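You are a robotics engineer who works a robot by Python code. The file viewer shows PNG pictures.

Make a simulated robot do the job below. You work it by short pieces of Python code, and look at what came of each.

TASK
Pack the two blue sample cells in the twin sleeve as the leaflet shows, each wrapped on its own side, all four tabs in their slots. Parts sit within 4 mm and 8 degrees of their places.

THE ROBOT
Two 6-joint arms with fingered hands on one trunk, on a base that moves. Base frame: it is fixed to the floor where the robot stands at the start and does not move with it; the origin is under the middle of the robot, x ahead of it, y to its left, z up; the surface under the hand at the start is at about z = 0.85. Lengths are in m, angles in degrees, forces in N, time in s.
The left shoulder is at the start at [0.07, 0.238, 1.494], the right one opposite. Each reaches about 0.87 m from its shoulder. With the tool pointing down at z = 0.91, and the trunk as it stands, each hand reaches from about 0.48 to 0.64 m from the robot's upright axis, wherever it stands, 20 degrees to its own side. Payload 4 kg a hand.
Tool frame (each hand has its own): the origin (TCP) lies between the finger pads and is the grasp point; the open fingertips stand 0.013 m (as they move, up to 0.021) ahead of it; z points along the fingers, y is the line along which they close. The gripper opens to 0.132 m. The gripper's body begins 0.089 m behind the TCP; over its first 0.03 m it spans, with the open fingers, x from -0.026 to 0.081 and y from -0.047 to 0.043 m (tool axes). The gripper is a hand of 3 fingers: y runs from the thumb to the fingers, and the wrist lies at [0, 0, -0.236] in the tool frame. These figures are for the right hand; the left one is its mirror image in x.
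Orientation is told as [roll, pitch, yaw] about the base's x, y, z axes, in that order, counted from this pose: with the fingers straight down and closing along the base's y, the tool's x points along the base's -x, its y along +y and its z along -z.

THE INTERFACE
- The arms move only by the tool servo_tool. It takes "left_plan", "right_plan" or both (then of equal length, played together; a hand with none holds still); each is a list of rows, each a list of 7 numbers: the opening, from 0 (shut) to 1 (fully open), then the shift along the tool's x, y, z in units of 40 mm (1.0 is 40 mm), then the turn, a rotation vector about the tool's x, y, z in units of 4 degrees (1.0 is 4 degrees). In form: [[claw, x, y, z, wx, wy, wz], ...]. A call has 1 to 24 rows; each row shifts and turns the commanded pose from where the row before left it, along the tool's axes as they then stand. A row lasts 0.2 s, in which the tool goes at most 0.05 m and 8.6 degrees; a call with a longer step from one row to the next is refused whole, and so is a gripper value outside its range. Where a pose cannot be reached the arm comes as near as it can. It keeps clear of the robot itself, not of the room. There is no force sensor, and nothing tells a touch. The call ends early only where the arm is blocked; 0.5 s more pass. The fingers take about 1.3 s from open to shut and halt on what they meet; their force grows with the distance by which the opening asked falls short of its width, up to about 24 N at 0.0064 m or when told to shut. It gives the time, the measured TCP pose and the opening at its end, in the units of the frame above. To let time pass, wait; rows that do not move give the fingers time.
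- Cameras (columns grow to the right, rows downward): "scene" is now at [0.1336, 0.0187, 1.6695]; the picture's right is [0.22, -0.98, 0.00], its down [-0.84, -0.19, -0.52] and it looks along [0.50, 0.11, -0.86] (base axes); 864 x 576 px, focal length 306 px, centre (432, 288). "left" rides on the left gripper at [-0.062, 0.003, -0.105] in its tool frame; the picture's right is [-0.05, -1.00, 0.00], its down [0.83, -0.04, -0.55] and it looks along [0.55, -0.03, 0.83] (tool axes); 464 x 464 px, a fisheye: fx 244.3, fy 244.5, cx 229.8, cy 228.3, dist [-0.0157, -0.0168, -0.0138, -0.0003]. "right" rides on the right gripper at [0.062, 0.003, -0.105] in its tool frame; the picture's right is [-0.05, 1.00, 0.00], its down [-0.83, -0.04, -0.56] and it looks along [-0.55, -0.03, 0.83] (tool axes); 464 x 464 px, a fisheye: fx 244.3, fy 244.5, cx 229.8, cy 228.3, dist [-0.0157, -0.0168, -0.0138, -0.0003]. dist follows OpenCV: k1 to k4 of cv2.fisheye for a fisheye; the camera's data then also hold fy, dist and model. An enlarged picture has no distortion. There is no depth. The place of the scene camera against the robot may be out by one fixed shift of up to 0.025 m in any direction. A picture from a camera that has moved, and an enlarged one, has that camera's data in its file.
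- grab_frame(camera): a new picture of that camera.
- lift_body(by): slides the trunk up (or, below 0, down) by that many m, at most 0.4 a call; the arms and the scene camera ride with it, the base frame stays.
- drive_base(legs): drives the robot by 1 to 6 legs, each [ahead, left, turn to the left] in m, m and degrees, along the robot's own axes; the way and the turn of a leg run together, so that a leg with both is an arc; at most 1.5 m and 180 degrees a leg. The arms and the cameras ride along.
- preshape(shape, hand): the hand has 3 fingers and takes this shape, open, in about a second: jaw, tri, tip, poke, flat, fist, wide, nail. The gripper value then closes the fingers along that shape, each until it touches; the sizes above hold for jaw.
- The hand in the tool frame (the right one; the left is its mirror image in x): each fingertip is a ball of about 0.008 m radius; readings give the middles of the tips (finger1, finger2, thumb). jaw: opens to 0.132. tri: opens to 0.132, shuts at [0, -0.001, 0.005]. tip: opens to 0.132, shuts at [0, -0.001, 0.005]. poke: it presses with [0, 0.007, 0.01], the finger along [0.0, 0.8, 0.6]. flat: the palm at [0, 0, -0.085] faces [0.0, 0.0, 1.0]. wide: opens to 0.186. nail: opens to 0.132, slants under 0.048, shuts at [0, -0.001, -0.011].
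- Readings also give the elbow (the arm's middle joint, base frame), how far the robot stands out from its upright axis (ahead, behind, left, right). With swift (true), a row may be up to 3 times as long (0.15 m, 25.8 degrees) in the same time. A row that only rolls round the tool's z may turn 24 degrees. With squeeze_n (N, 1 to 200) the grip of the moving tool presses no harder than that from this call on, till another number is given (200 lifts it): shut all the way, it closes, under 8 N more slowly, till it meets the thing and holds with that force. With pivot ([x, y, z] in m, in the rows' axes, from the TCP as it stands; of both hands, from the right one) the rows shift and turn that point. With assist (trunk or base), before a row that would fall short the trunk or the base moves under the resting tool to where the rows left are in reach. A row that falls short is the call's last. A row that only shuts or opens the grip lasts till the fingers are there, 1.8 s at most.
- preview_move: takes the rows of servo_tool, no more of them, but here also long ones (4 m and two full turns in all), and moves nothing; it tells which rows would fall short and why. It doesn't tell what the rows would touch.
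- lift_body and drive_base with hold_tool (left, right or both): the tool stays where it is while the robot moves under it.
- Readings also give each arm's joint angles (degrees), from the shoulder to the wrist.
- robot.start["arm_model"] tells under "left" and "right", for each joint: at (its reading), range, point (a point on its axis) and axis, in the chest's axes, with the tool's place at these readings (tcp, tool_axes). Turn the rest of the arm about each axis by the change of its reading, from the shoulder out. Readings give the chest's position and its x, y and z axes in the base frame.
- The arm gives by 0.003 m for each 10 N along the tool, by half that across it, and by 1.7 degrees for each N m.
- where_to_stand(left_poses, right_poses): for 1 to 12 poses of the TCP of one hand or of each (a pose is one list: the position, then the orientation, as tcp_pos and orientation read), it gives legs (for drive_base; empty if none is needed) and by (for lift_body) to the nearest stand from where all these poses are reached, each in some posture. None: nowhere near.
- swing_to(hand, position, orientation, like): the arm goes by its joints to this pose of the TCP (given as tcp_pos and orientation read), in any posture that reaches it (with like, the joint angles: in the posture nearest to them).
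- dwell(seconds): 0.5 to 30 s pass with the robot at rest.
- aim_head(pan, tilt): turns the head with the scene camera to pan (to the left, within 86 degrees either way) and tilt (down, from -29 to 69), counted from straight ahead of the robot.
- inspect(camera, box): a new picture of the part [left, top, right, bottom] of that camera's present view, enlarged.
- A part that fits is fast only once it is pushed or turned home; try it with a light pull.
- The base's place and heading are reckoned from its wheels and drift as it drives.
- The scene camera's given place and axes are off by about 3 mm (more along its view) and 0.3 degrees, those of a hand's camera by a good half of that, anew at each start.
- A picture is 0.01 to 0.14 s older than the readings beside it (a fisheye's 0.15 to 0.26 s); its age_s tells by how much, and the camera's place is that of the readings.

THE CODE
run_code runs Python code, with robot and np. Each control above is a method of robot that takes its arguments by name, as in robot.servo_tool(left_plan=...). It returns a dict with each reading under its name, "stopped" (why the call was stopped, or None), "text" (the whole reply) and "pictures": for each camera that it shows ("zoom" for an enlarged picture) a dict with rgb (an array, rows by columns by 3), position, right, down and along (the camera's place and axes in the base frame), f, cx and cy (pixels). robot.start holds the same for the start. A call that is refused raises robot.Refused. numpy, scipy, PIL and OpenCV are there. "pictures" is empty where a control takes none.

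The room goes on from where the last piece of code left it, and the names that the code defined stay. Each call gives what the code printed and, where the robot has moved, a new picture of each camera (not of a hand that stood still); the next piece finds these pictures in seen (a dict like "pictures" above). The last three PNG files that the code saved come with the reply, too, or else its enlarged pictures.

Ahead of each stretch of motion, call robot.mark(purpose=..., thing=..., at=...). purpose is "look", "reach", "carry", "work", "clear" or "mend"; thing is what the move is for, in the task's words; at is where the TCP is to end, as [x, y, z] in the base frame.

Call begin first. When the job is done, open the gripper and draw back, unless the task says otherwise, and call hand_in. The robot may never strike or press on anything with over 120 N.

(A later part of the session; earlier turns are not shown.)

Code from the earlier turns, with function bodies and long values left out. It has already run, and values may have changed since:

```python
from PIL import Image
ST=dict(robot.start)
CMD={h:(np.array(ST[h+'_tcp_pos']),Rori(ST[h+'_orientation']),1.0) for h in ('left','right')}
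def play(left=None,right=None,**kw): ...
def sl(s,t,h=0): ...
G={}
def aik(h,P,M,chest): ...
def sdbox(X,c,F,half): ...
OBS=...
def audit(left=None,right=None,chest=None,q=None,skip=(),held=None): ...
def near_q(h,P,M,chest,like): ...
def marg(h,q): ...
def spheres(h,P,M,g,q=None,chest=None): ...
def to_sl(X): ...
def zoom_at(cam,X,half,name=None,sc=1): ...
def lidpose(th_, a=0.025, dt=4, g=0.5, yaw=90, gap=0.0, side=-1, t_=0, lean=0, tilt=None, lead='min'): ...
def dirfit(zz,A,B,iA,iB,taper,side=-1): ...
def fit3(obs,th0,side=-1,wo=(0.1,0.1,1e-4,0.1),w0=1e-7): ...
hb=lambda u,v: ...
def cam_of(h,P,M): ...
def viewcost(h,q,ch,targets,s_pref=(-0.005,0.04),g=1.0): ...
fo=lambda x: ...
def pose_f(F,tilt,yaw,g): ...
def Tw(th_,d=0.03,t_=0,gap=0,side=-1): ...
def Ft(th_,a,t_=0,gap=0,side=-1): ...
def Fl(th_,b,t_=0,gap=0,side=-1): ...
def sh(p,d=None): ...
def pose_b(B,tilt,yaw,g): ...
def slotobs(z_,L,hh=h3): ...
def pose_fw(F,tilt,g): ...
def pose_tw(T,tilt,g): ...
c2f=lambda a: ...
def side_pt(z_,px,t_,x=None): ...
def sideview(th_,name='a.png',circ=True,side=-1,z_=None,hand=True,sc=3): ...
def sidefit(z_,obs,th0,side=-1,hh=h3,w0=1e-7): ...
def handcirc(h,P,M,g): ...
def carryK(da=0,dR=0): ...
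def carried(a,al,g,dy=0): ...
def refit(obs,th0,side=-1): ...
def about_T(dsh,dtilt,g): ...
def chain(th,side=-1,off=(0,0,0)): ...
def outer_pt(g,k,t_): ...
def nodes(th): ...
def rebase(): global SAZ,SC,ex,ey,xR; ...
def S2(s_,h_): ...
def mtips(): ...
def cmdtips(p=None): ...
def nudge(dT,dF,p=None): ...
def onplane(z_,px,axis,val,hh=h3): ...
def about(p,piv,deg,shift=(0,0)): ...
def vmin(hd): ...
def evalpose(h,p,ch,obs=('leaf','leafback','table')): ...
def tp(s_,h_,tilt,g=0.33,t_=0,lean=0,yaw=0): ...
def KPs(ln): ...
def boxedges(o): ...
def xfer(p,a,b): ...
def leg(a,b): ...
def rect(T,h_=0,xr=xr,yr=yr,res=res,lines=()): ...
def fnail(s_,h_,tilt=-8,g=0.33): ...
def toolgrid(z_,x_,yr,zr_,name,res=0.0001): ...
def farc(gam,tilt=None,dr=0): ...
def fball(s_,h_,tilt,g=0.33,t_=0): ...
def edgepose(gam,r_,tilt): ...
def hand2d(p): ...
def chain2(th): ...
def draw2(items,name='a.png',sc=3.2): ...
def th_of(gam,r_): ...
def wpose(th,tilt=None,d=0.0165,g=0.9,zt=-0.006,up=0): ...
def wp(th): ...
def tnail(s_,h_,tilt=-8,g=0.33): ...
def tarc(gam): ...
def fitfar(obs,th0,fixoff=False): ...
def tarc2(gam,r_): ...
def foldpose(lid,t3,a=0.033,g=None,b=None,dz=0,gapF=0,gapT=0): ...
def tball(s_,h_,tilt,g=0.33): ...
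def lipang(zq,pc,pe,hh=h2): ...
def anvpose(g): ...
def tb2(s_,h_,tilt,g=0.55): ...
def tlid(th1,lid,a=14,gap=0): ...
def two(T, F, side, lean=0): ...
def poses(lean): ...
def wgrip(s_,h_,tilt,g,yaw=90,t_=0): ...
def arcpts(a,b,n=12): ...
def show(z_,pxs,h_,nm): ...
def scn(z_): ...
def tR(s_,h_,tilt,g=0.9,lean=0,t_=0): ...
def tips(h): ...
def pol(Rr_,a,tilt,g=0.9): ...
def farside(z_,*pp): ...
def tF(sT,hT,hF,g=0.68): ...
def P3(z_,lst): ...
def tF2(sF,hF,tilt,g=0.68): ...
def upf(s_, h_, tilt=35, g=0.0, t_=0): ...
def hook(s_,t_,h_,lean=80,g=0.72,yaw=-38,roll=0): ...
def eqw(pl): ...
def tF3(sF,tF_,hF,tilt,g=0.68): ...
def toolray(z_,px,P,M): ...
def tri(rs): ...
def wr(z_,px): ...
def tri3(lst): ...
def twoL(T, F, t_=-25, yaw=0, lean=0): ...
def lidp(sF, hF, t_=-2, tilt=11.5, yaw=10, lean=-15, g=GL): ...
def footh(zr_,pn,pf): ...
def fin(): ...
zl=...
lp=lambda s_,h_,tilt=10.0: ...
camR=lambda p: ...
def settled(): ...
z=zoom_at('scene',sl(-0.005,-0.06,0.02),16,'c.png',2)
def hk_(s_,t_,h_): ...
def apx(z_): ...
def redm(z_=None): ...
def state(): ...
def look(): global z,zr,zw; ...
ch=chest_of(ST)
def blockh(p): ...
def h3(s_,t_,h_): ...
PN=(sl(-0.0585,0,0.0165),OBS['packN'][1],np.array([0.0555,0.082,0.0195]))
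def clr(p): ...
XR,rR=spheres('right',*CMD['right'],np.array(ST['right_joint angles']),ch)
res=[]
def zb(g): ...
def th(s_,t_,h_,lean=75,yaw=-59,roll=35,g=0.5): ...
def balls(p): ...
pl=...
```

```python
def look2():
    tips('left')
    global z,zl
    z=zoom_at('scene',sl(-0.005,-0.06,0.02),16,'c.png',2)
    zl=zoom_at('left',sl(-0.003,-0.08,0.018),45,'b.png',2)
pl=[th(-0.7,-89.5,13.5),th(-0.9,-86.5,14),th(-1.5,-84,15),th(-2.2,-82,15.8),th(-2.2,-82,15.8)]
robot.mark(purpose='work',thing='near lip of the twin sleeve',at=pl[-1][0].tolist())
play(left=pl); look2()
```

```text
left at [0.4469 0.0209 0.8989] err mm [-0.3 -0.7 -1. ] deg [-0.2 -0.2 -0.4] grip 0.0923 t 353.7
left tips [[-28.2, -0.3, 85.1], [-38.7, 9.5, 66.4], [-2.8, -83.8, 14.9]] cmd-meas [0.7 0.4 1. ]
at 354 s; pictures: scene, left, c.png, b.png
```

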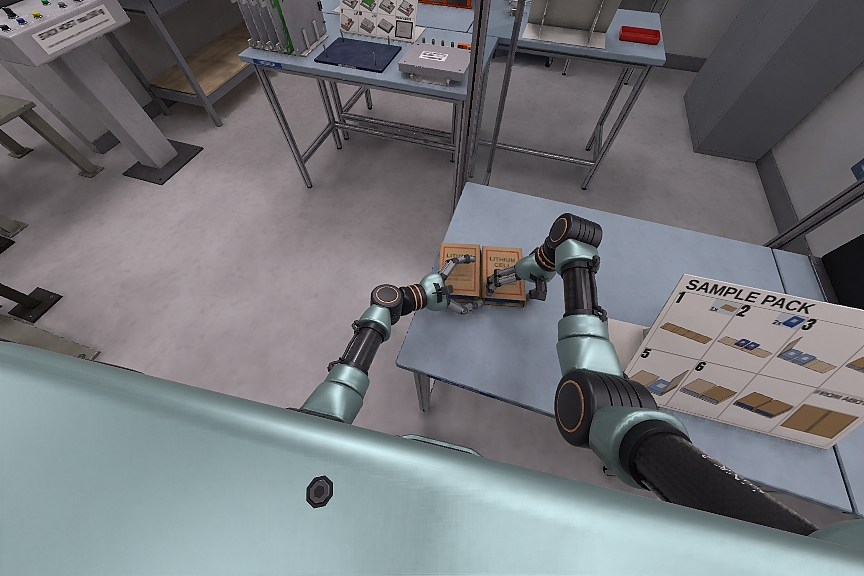

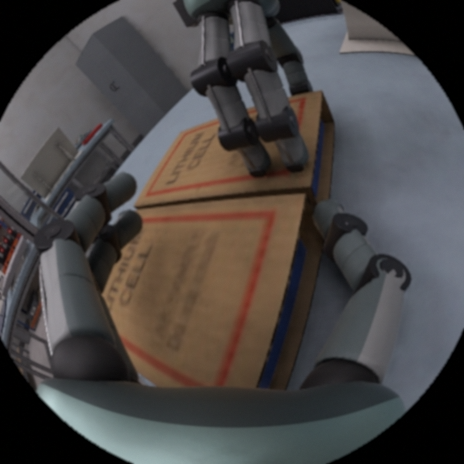

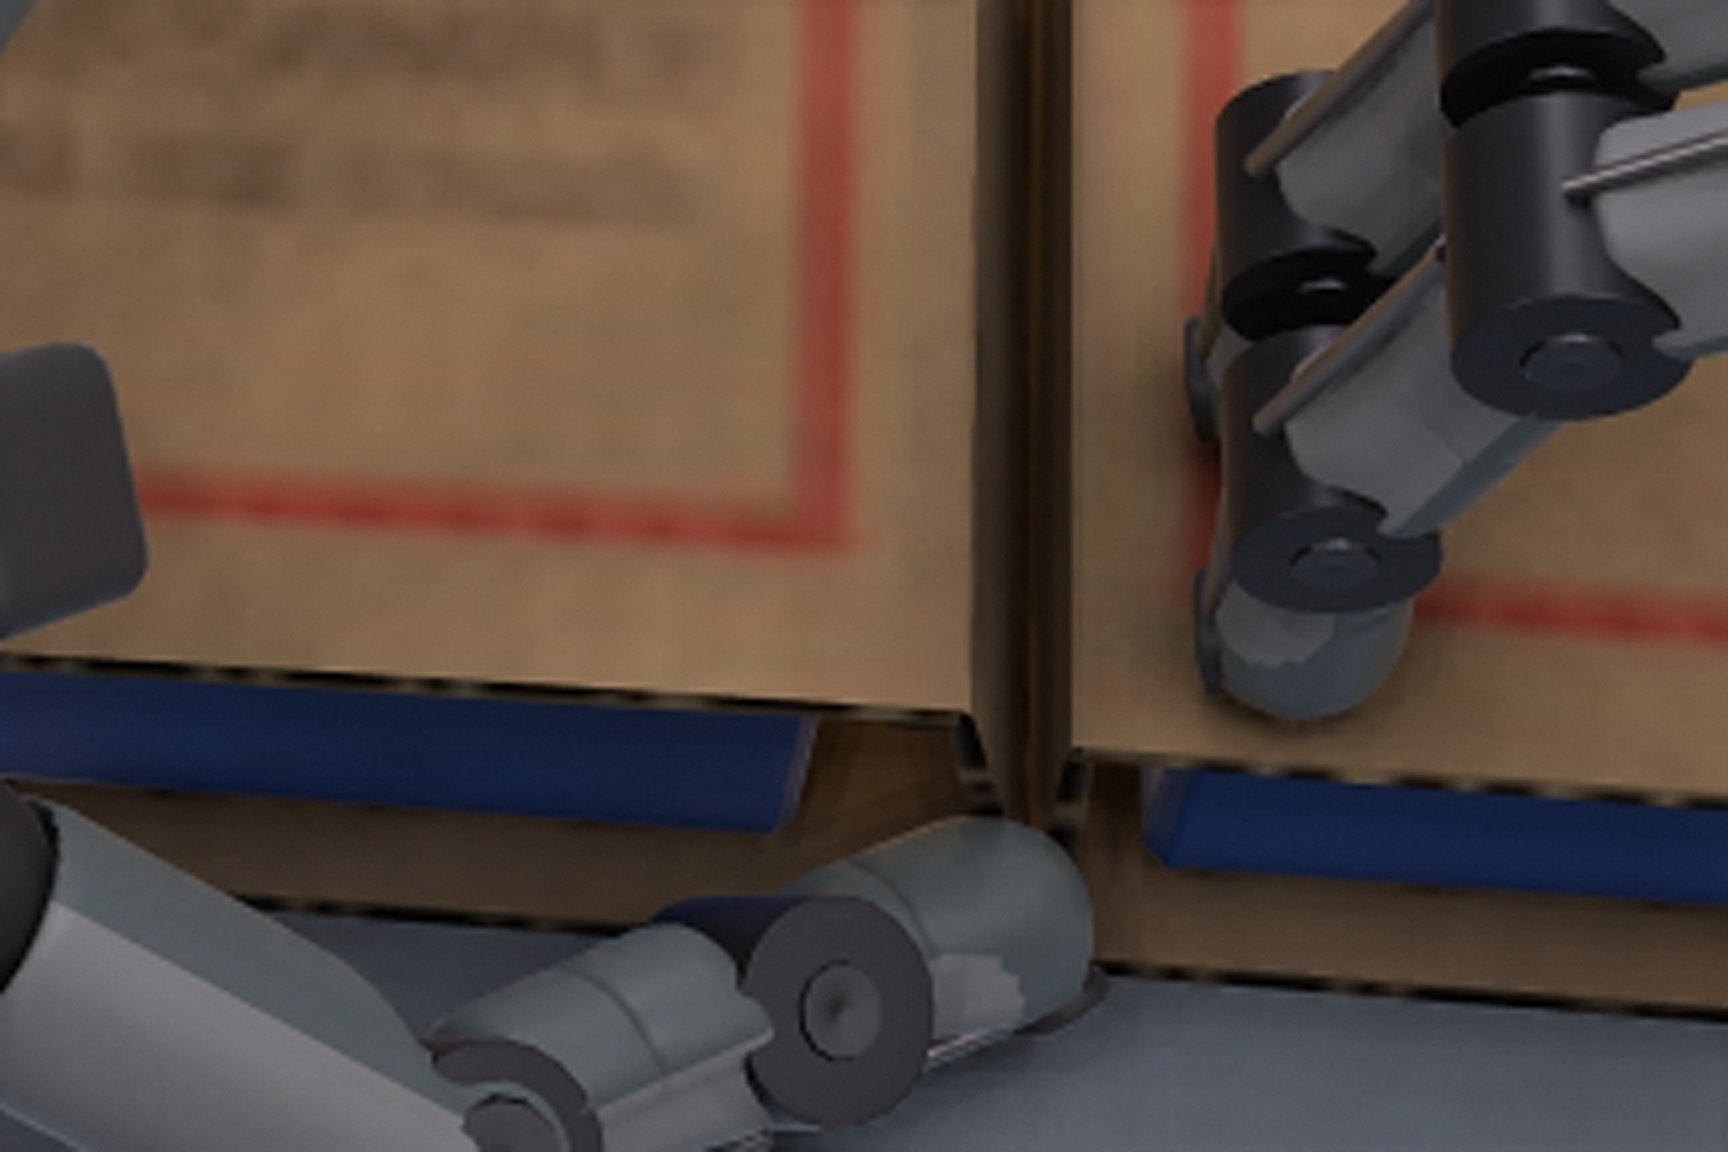

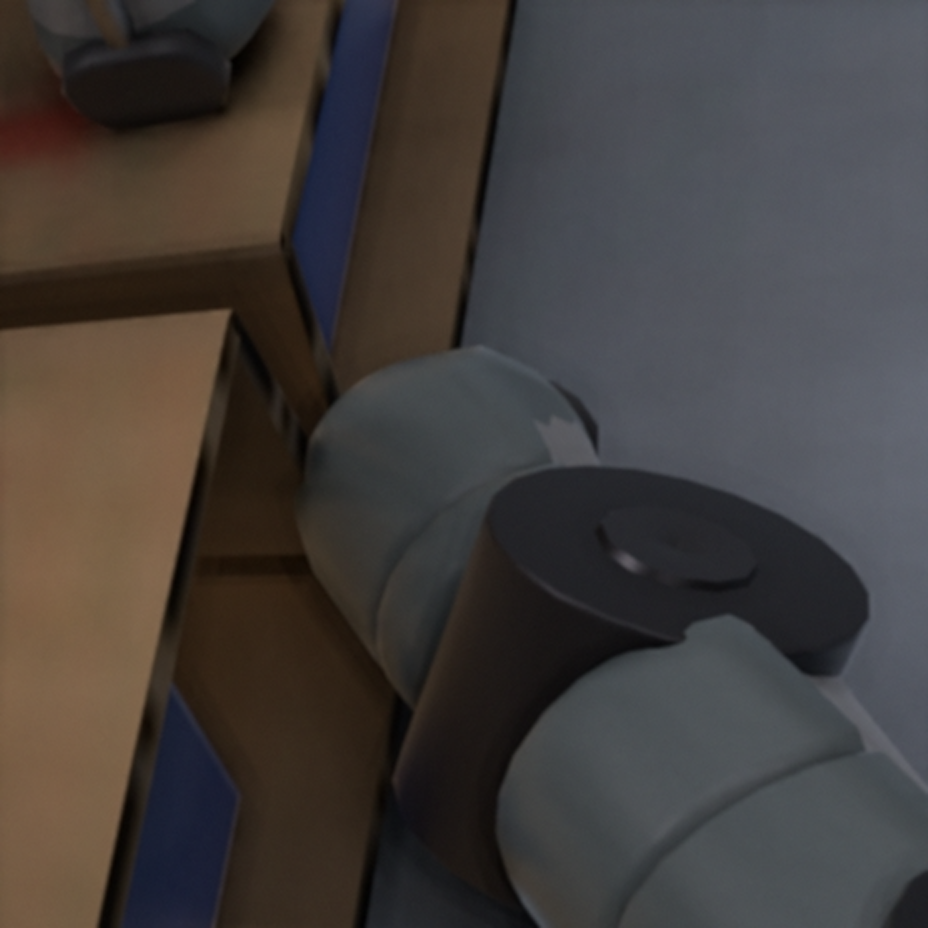

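```python
pl=[th(-2.6,-80,16.4),th(-3.2,-78.5,16.8),th(-5,-78.3,16.8),th(-7,-78.2,16.8),th(-7,-78.2,16.8)]
play(left=pl); look2()
```

```text
left at [0.4431 0.0193 0.8993] err mm [ 2.  -2.5 -1.6] deg [-0.4 -0.5 -0.7] grip 0.094 t 355.2
left tips [[-32.1, 1.0, 85.2], [-42.4, 10.7, 66.4], [-8.2, -83.6, 15.3]] cmd-meas [-0.1  3.2  1.6]
at 355 s; pictures: scene, left, c.png, b.png
```

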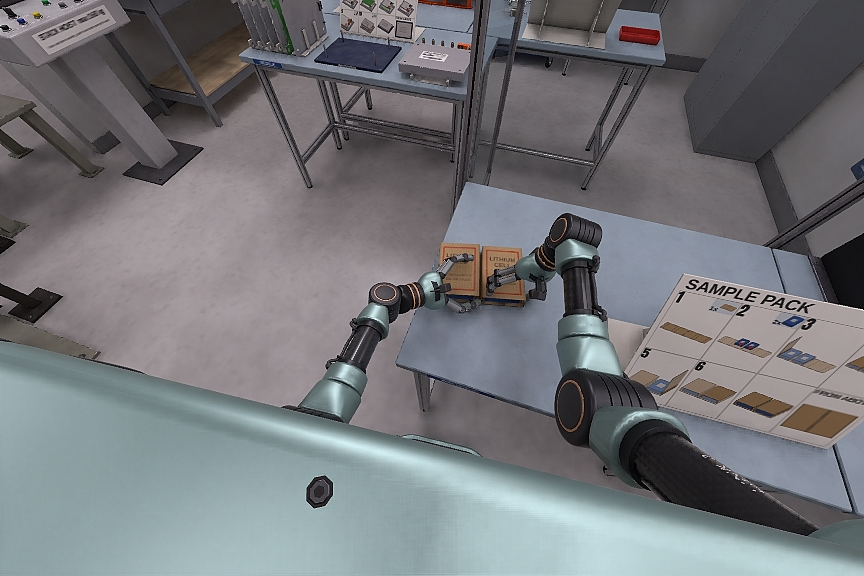

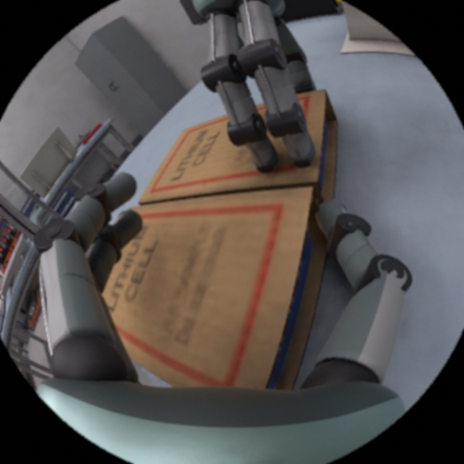

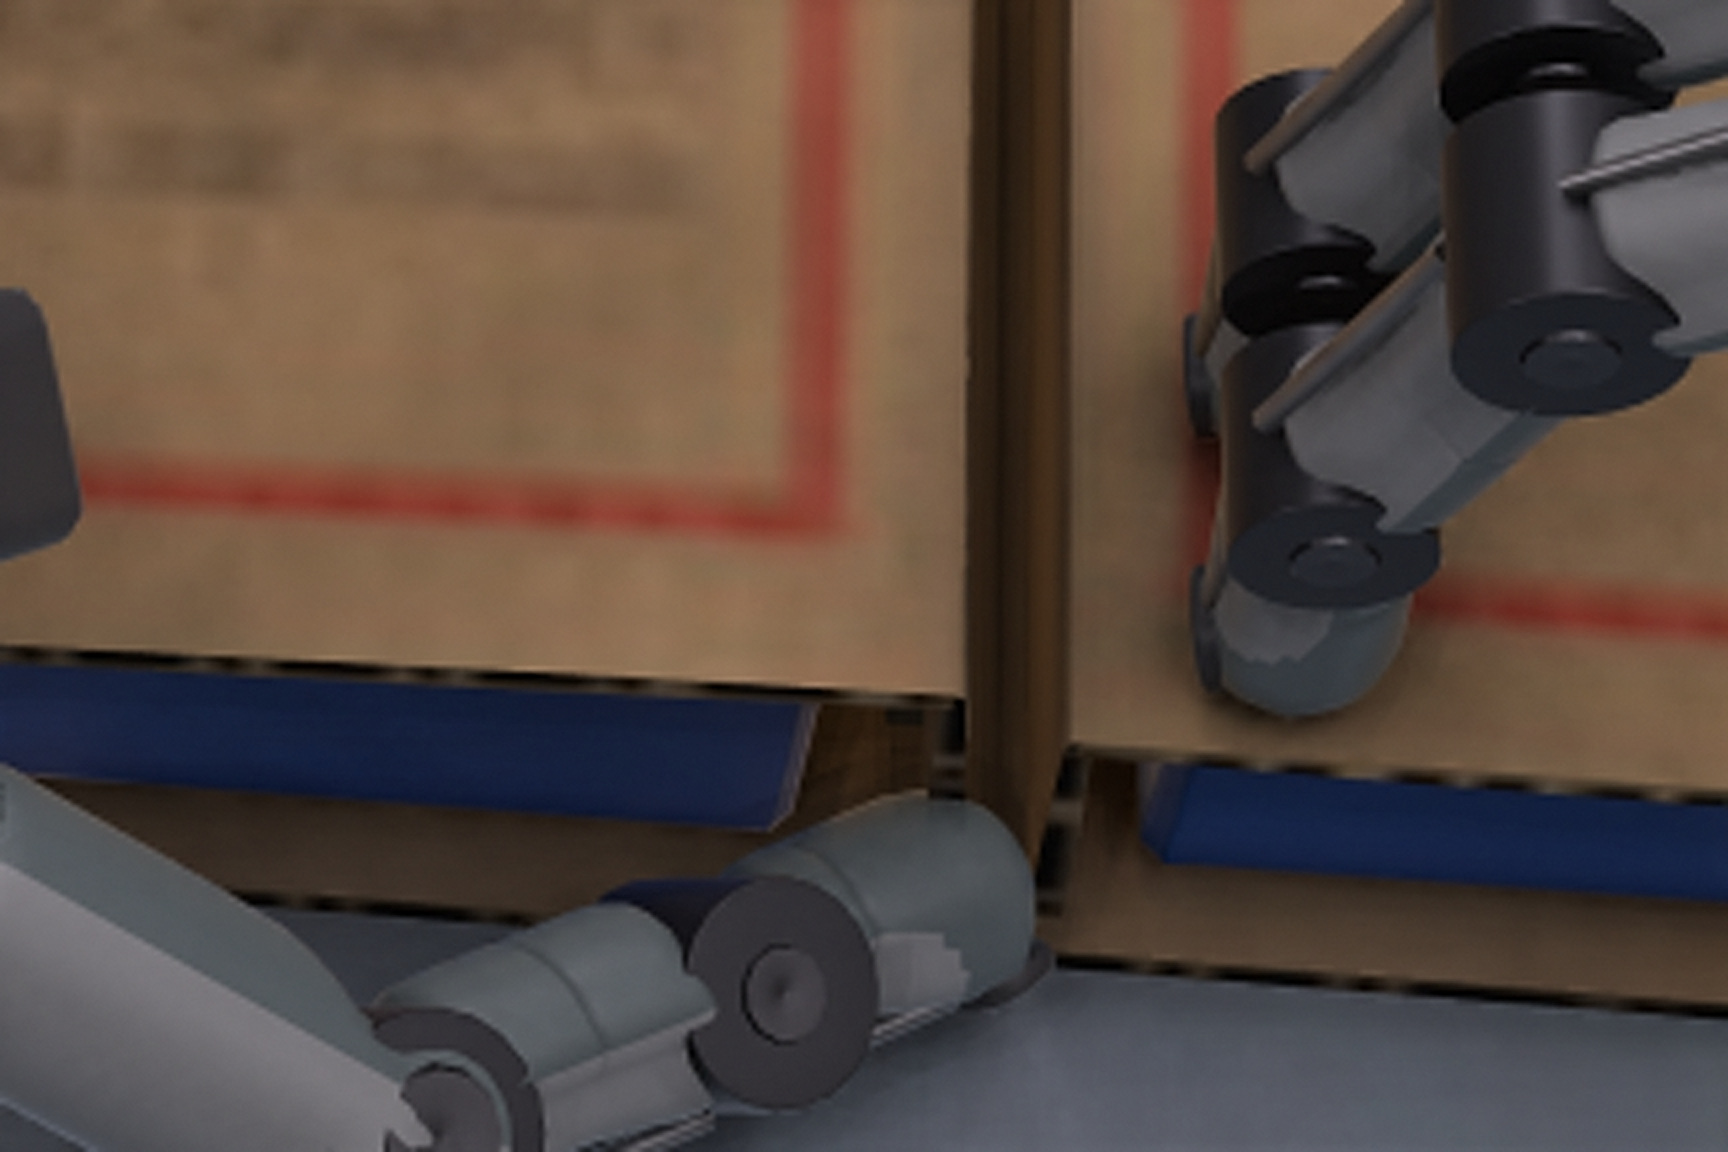

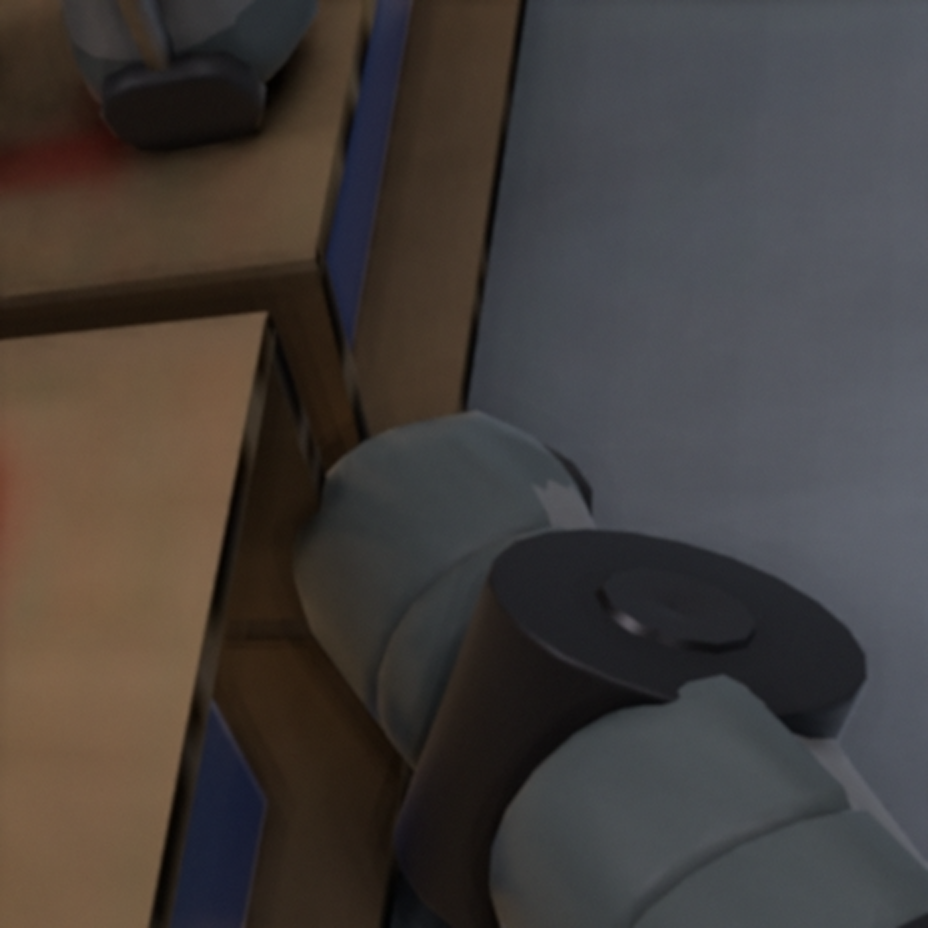

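```python
pl=[th(-7.8,-78.2,16.2),th(-8.5,-78.3,15.3),th(-8.5,-78.3,15.3)]
play(left=pl); look2()
```

```text
left at [0.4422 0.0175 0.8993] err mm [ 2.2 -3.3 -0.1] deg [-0.5 -0.6 -0.6] grip 0.0935 t 356.3
left tips [[-34.0, 0.2, 85.1], [-44.3, 9.8, 66.3], [-8.0, -82.9, 15.3]] cmd-meas [0.2 3.9 0.1]
at 356 s; pictures: scene, c.png, b.png
```

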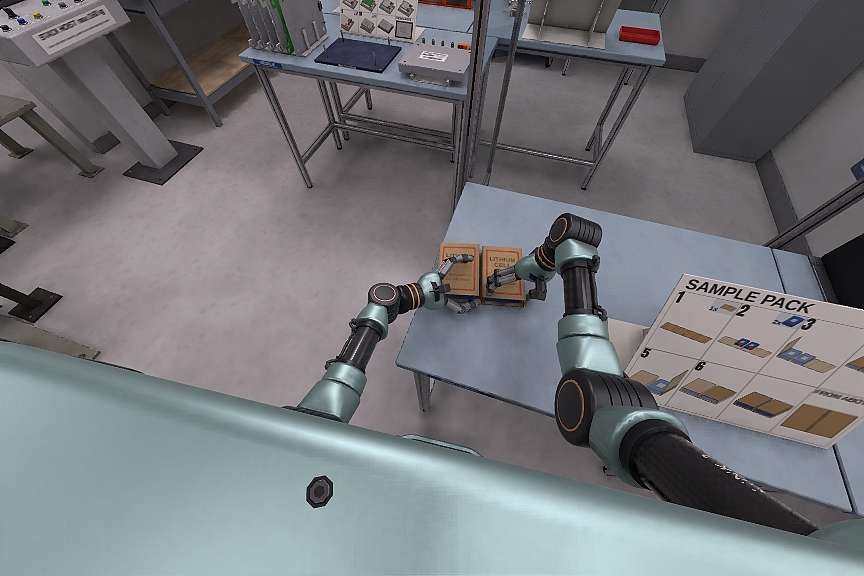

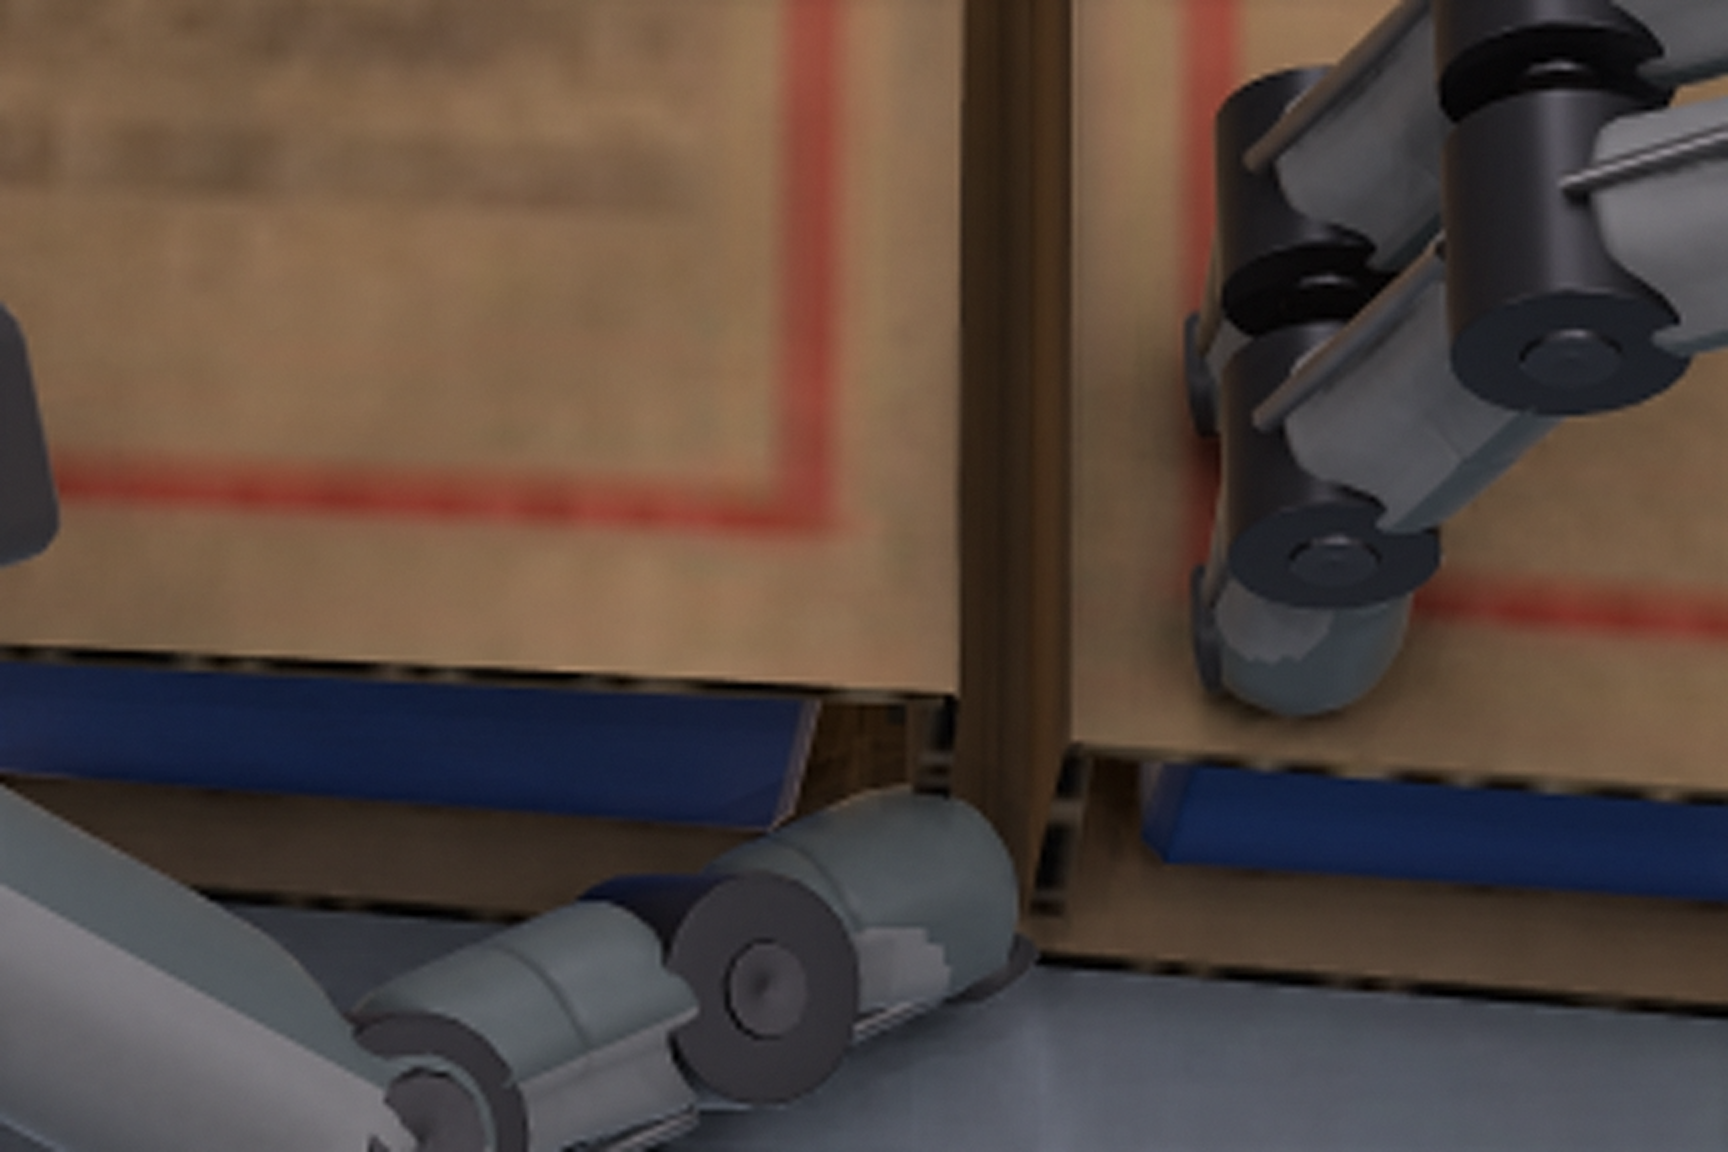

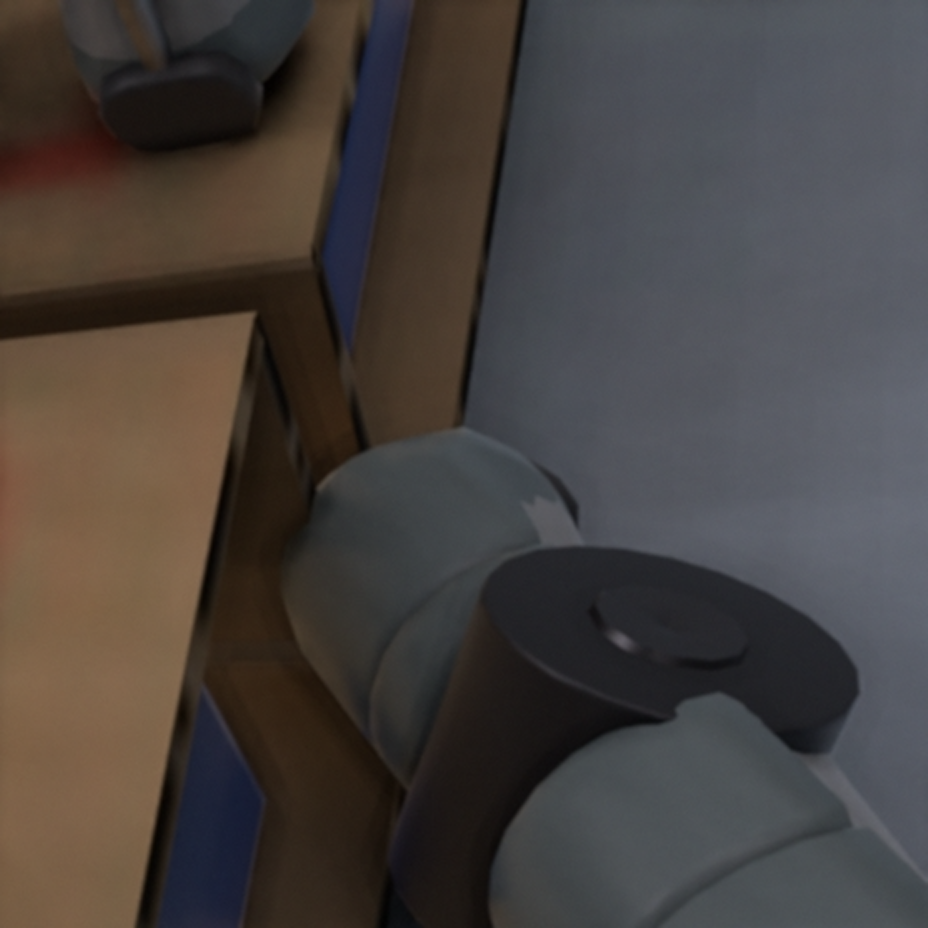

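```python
pl=[th(-8.6,-78.5,13.5),th(-8.7,-78.8,11.3),th(-8.7,-78.8,11.3)]
play(left=pl); look2()
```

```text
left at [0.4423 0.0158 0.8933] err mm [ 2.2 -4.4 -2.1] deg [-0.5 -0.6 -0.6] grip 0.093 t 357.2
left tips [[-34.8, -1.2, 79.1], [-45.2, 8.5, 60.3], [-10.5, -83.8, 9.9]] cmd-meas [0.9 4.9 2.1]
at 357 s; pictures: scene, left, c.png, b.png
```

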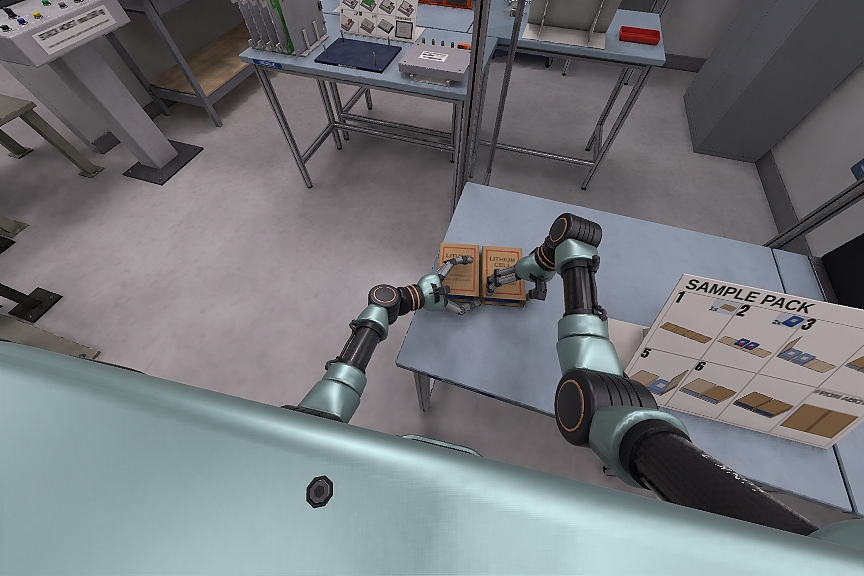

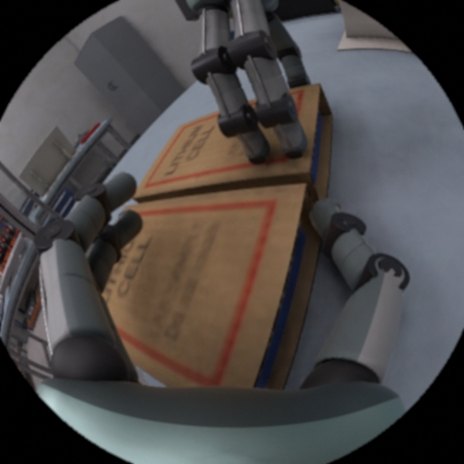

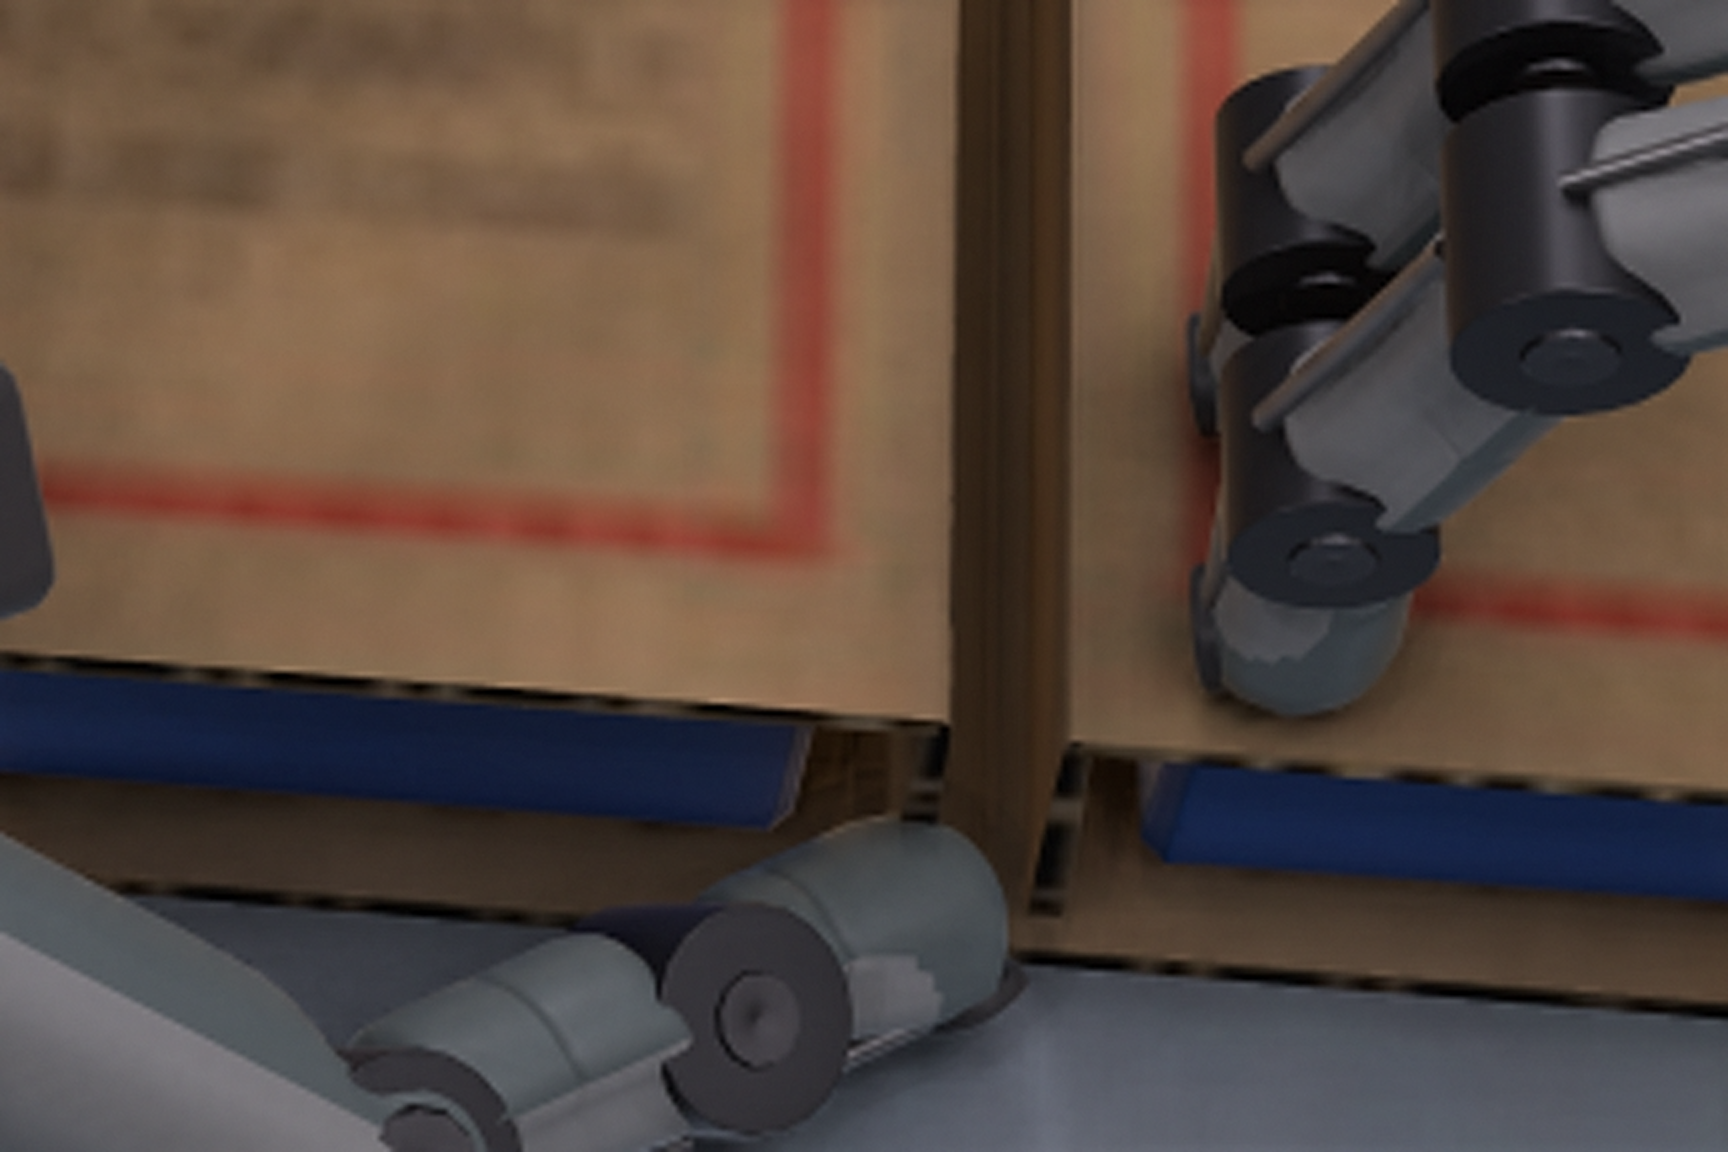

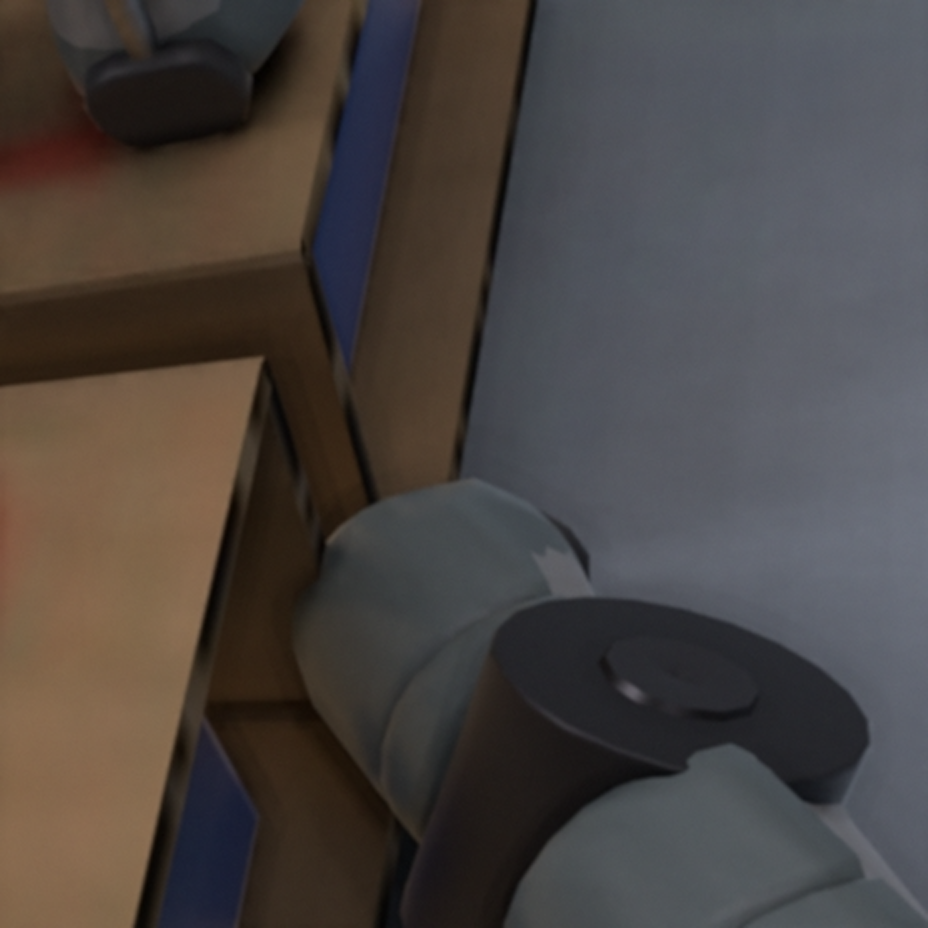

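```python
pl=[th(-7.9,-79,10.3),th(-7.6,-79.3,8.5),th(-7.6,-79.5,7.3),th(-7.6,-79.5,7.3)]
play(left=pl); look2()
```

```text
left at [0.4416 0.0176 0.891 ] err mm [ 0.2 -2.8 -0.4] deg [-0.5 -0.6 -0.6] grip 0.0925 t 358.3
left tips [[-34.4, 0.6, 76.8], [-44.8, 10.3, 58.0], [-9.7, -81.1, 8.9]] cmd-meas [1.5 2.3 0.4]
at 358 s; pictures: scene, c.png, b.png
```

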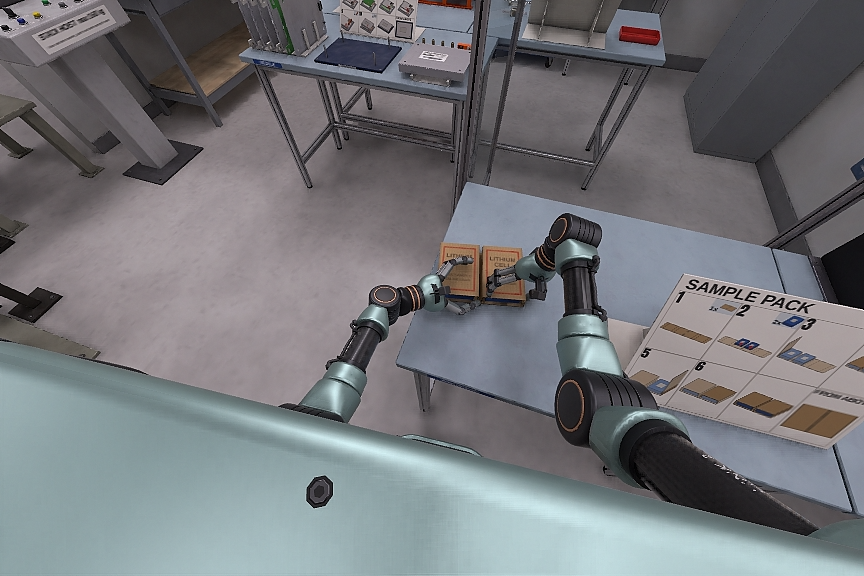

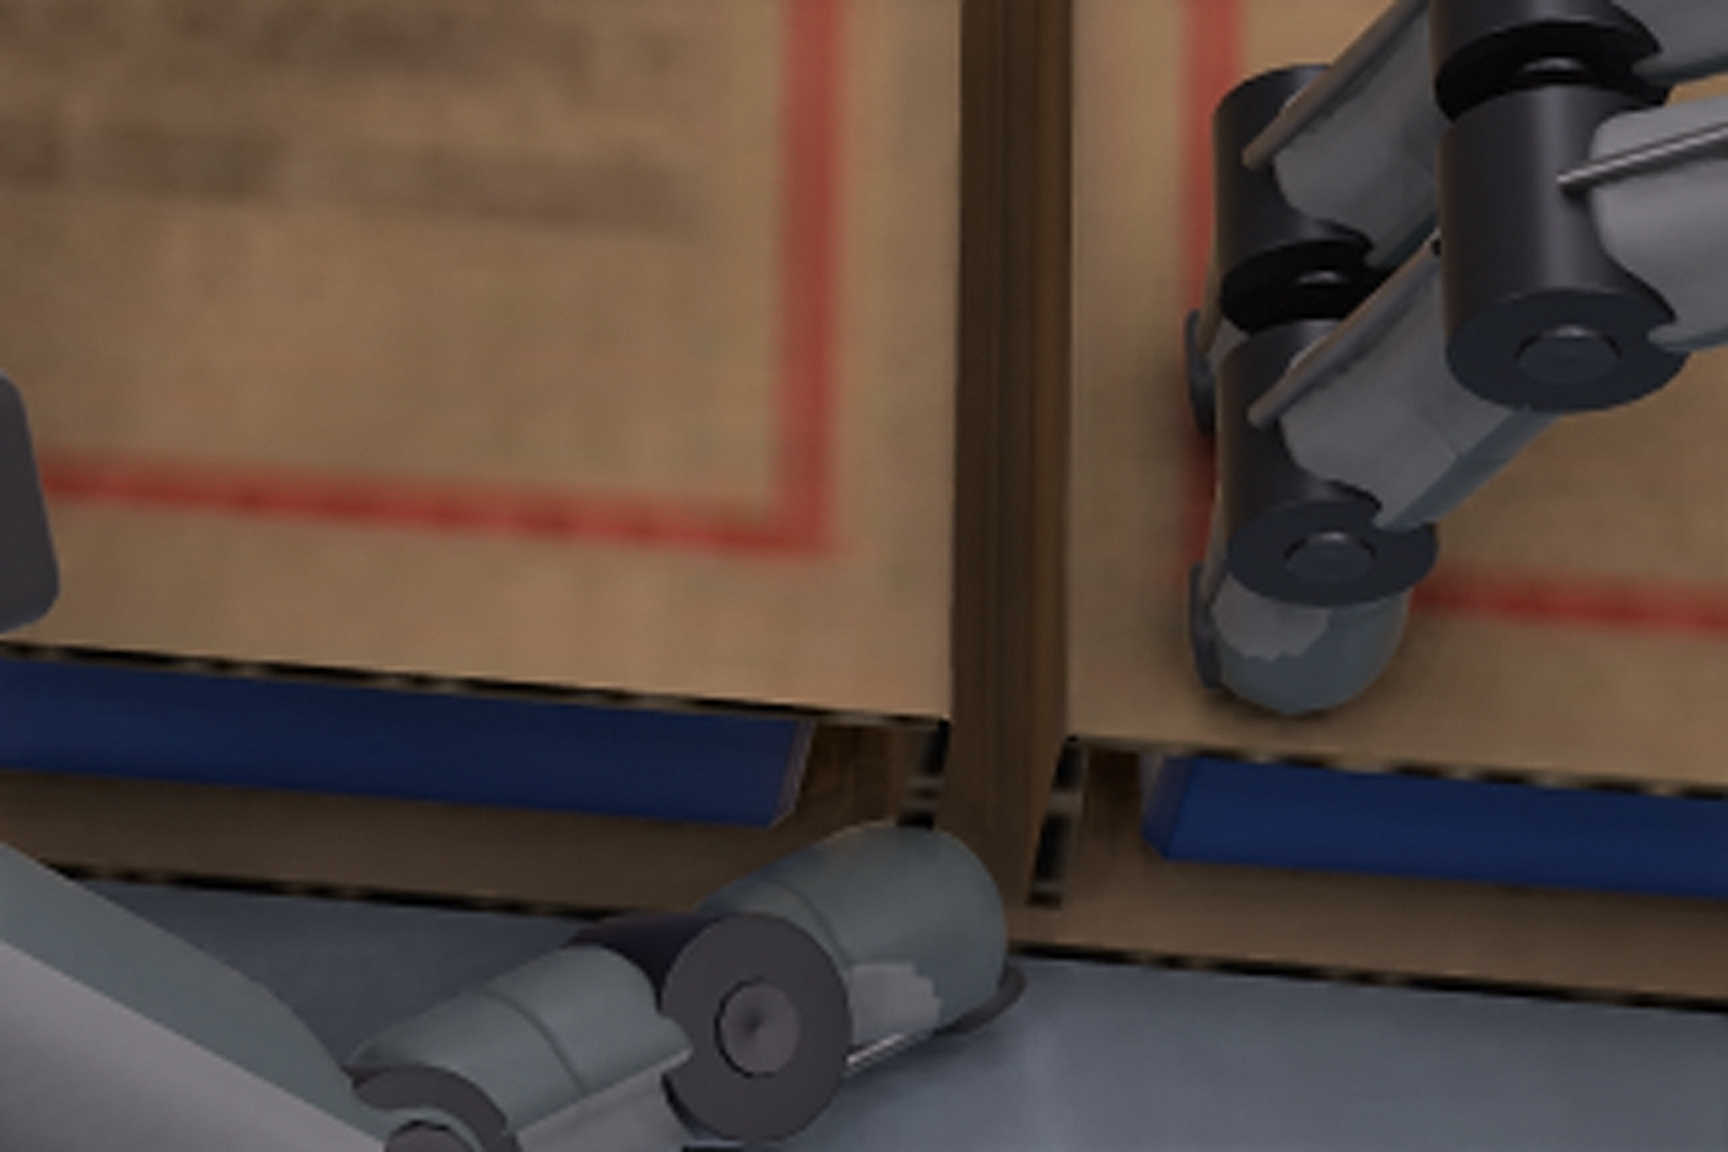

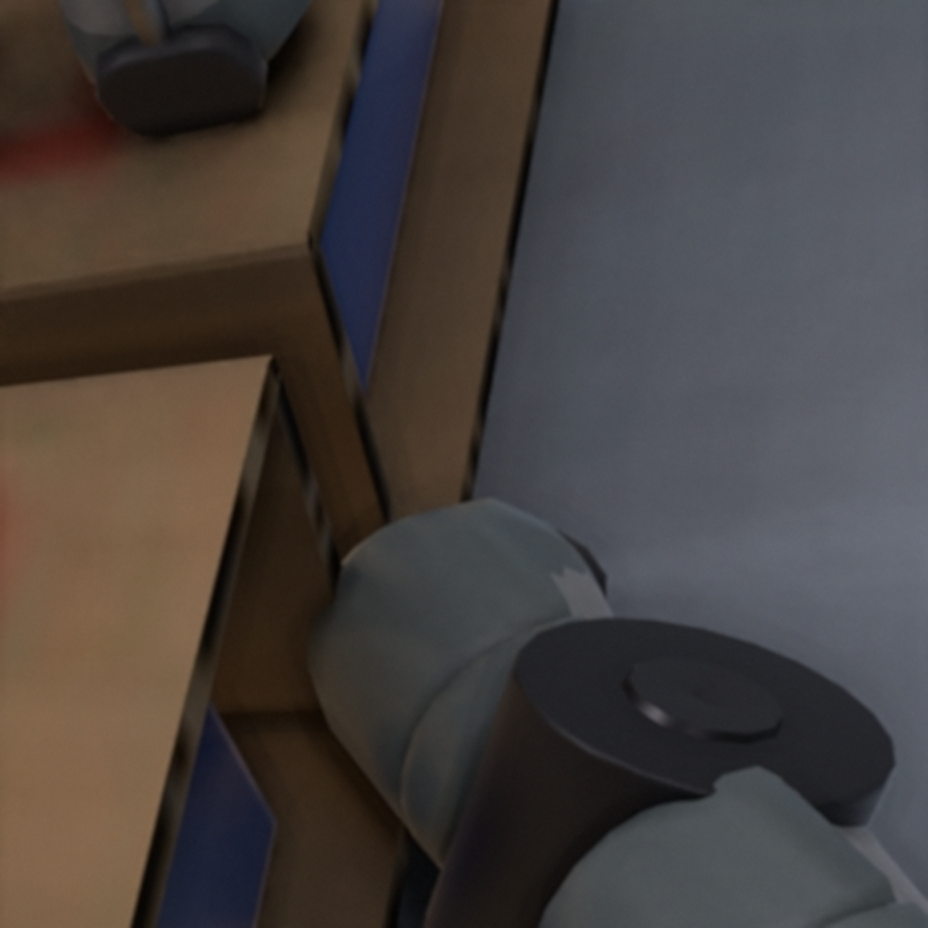

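```python
from PIL import ImageEnhance
def bright(name,gam=0.6):
    a=np.array(Image.open(name)).astype(float)/255; Image.fromarray((a**gam*255).astype(np.uint8)).save(name)
zoom_at('left',sl(-0.006,-0.07,0.004),25,'a.png',2); bright('a.png')
zoom_at('scene',sl(-0.005,-0.066,0.012),8,'b.png',2); bright('b.png')
zoom_at('right',sl(-0.005,-0.04,0.02),110,'c.png',2); bright('c.png')
```

```text
at 358 s; pictures: a.png, b.png, c.png
```

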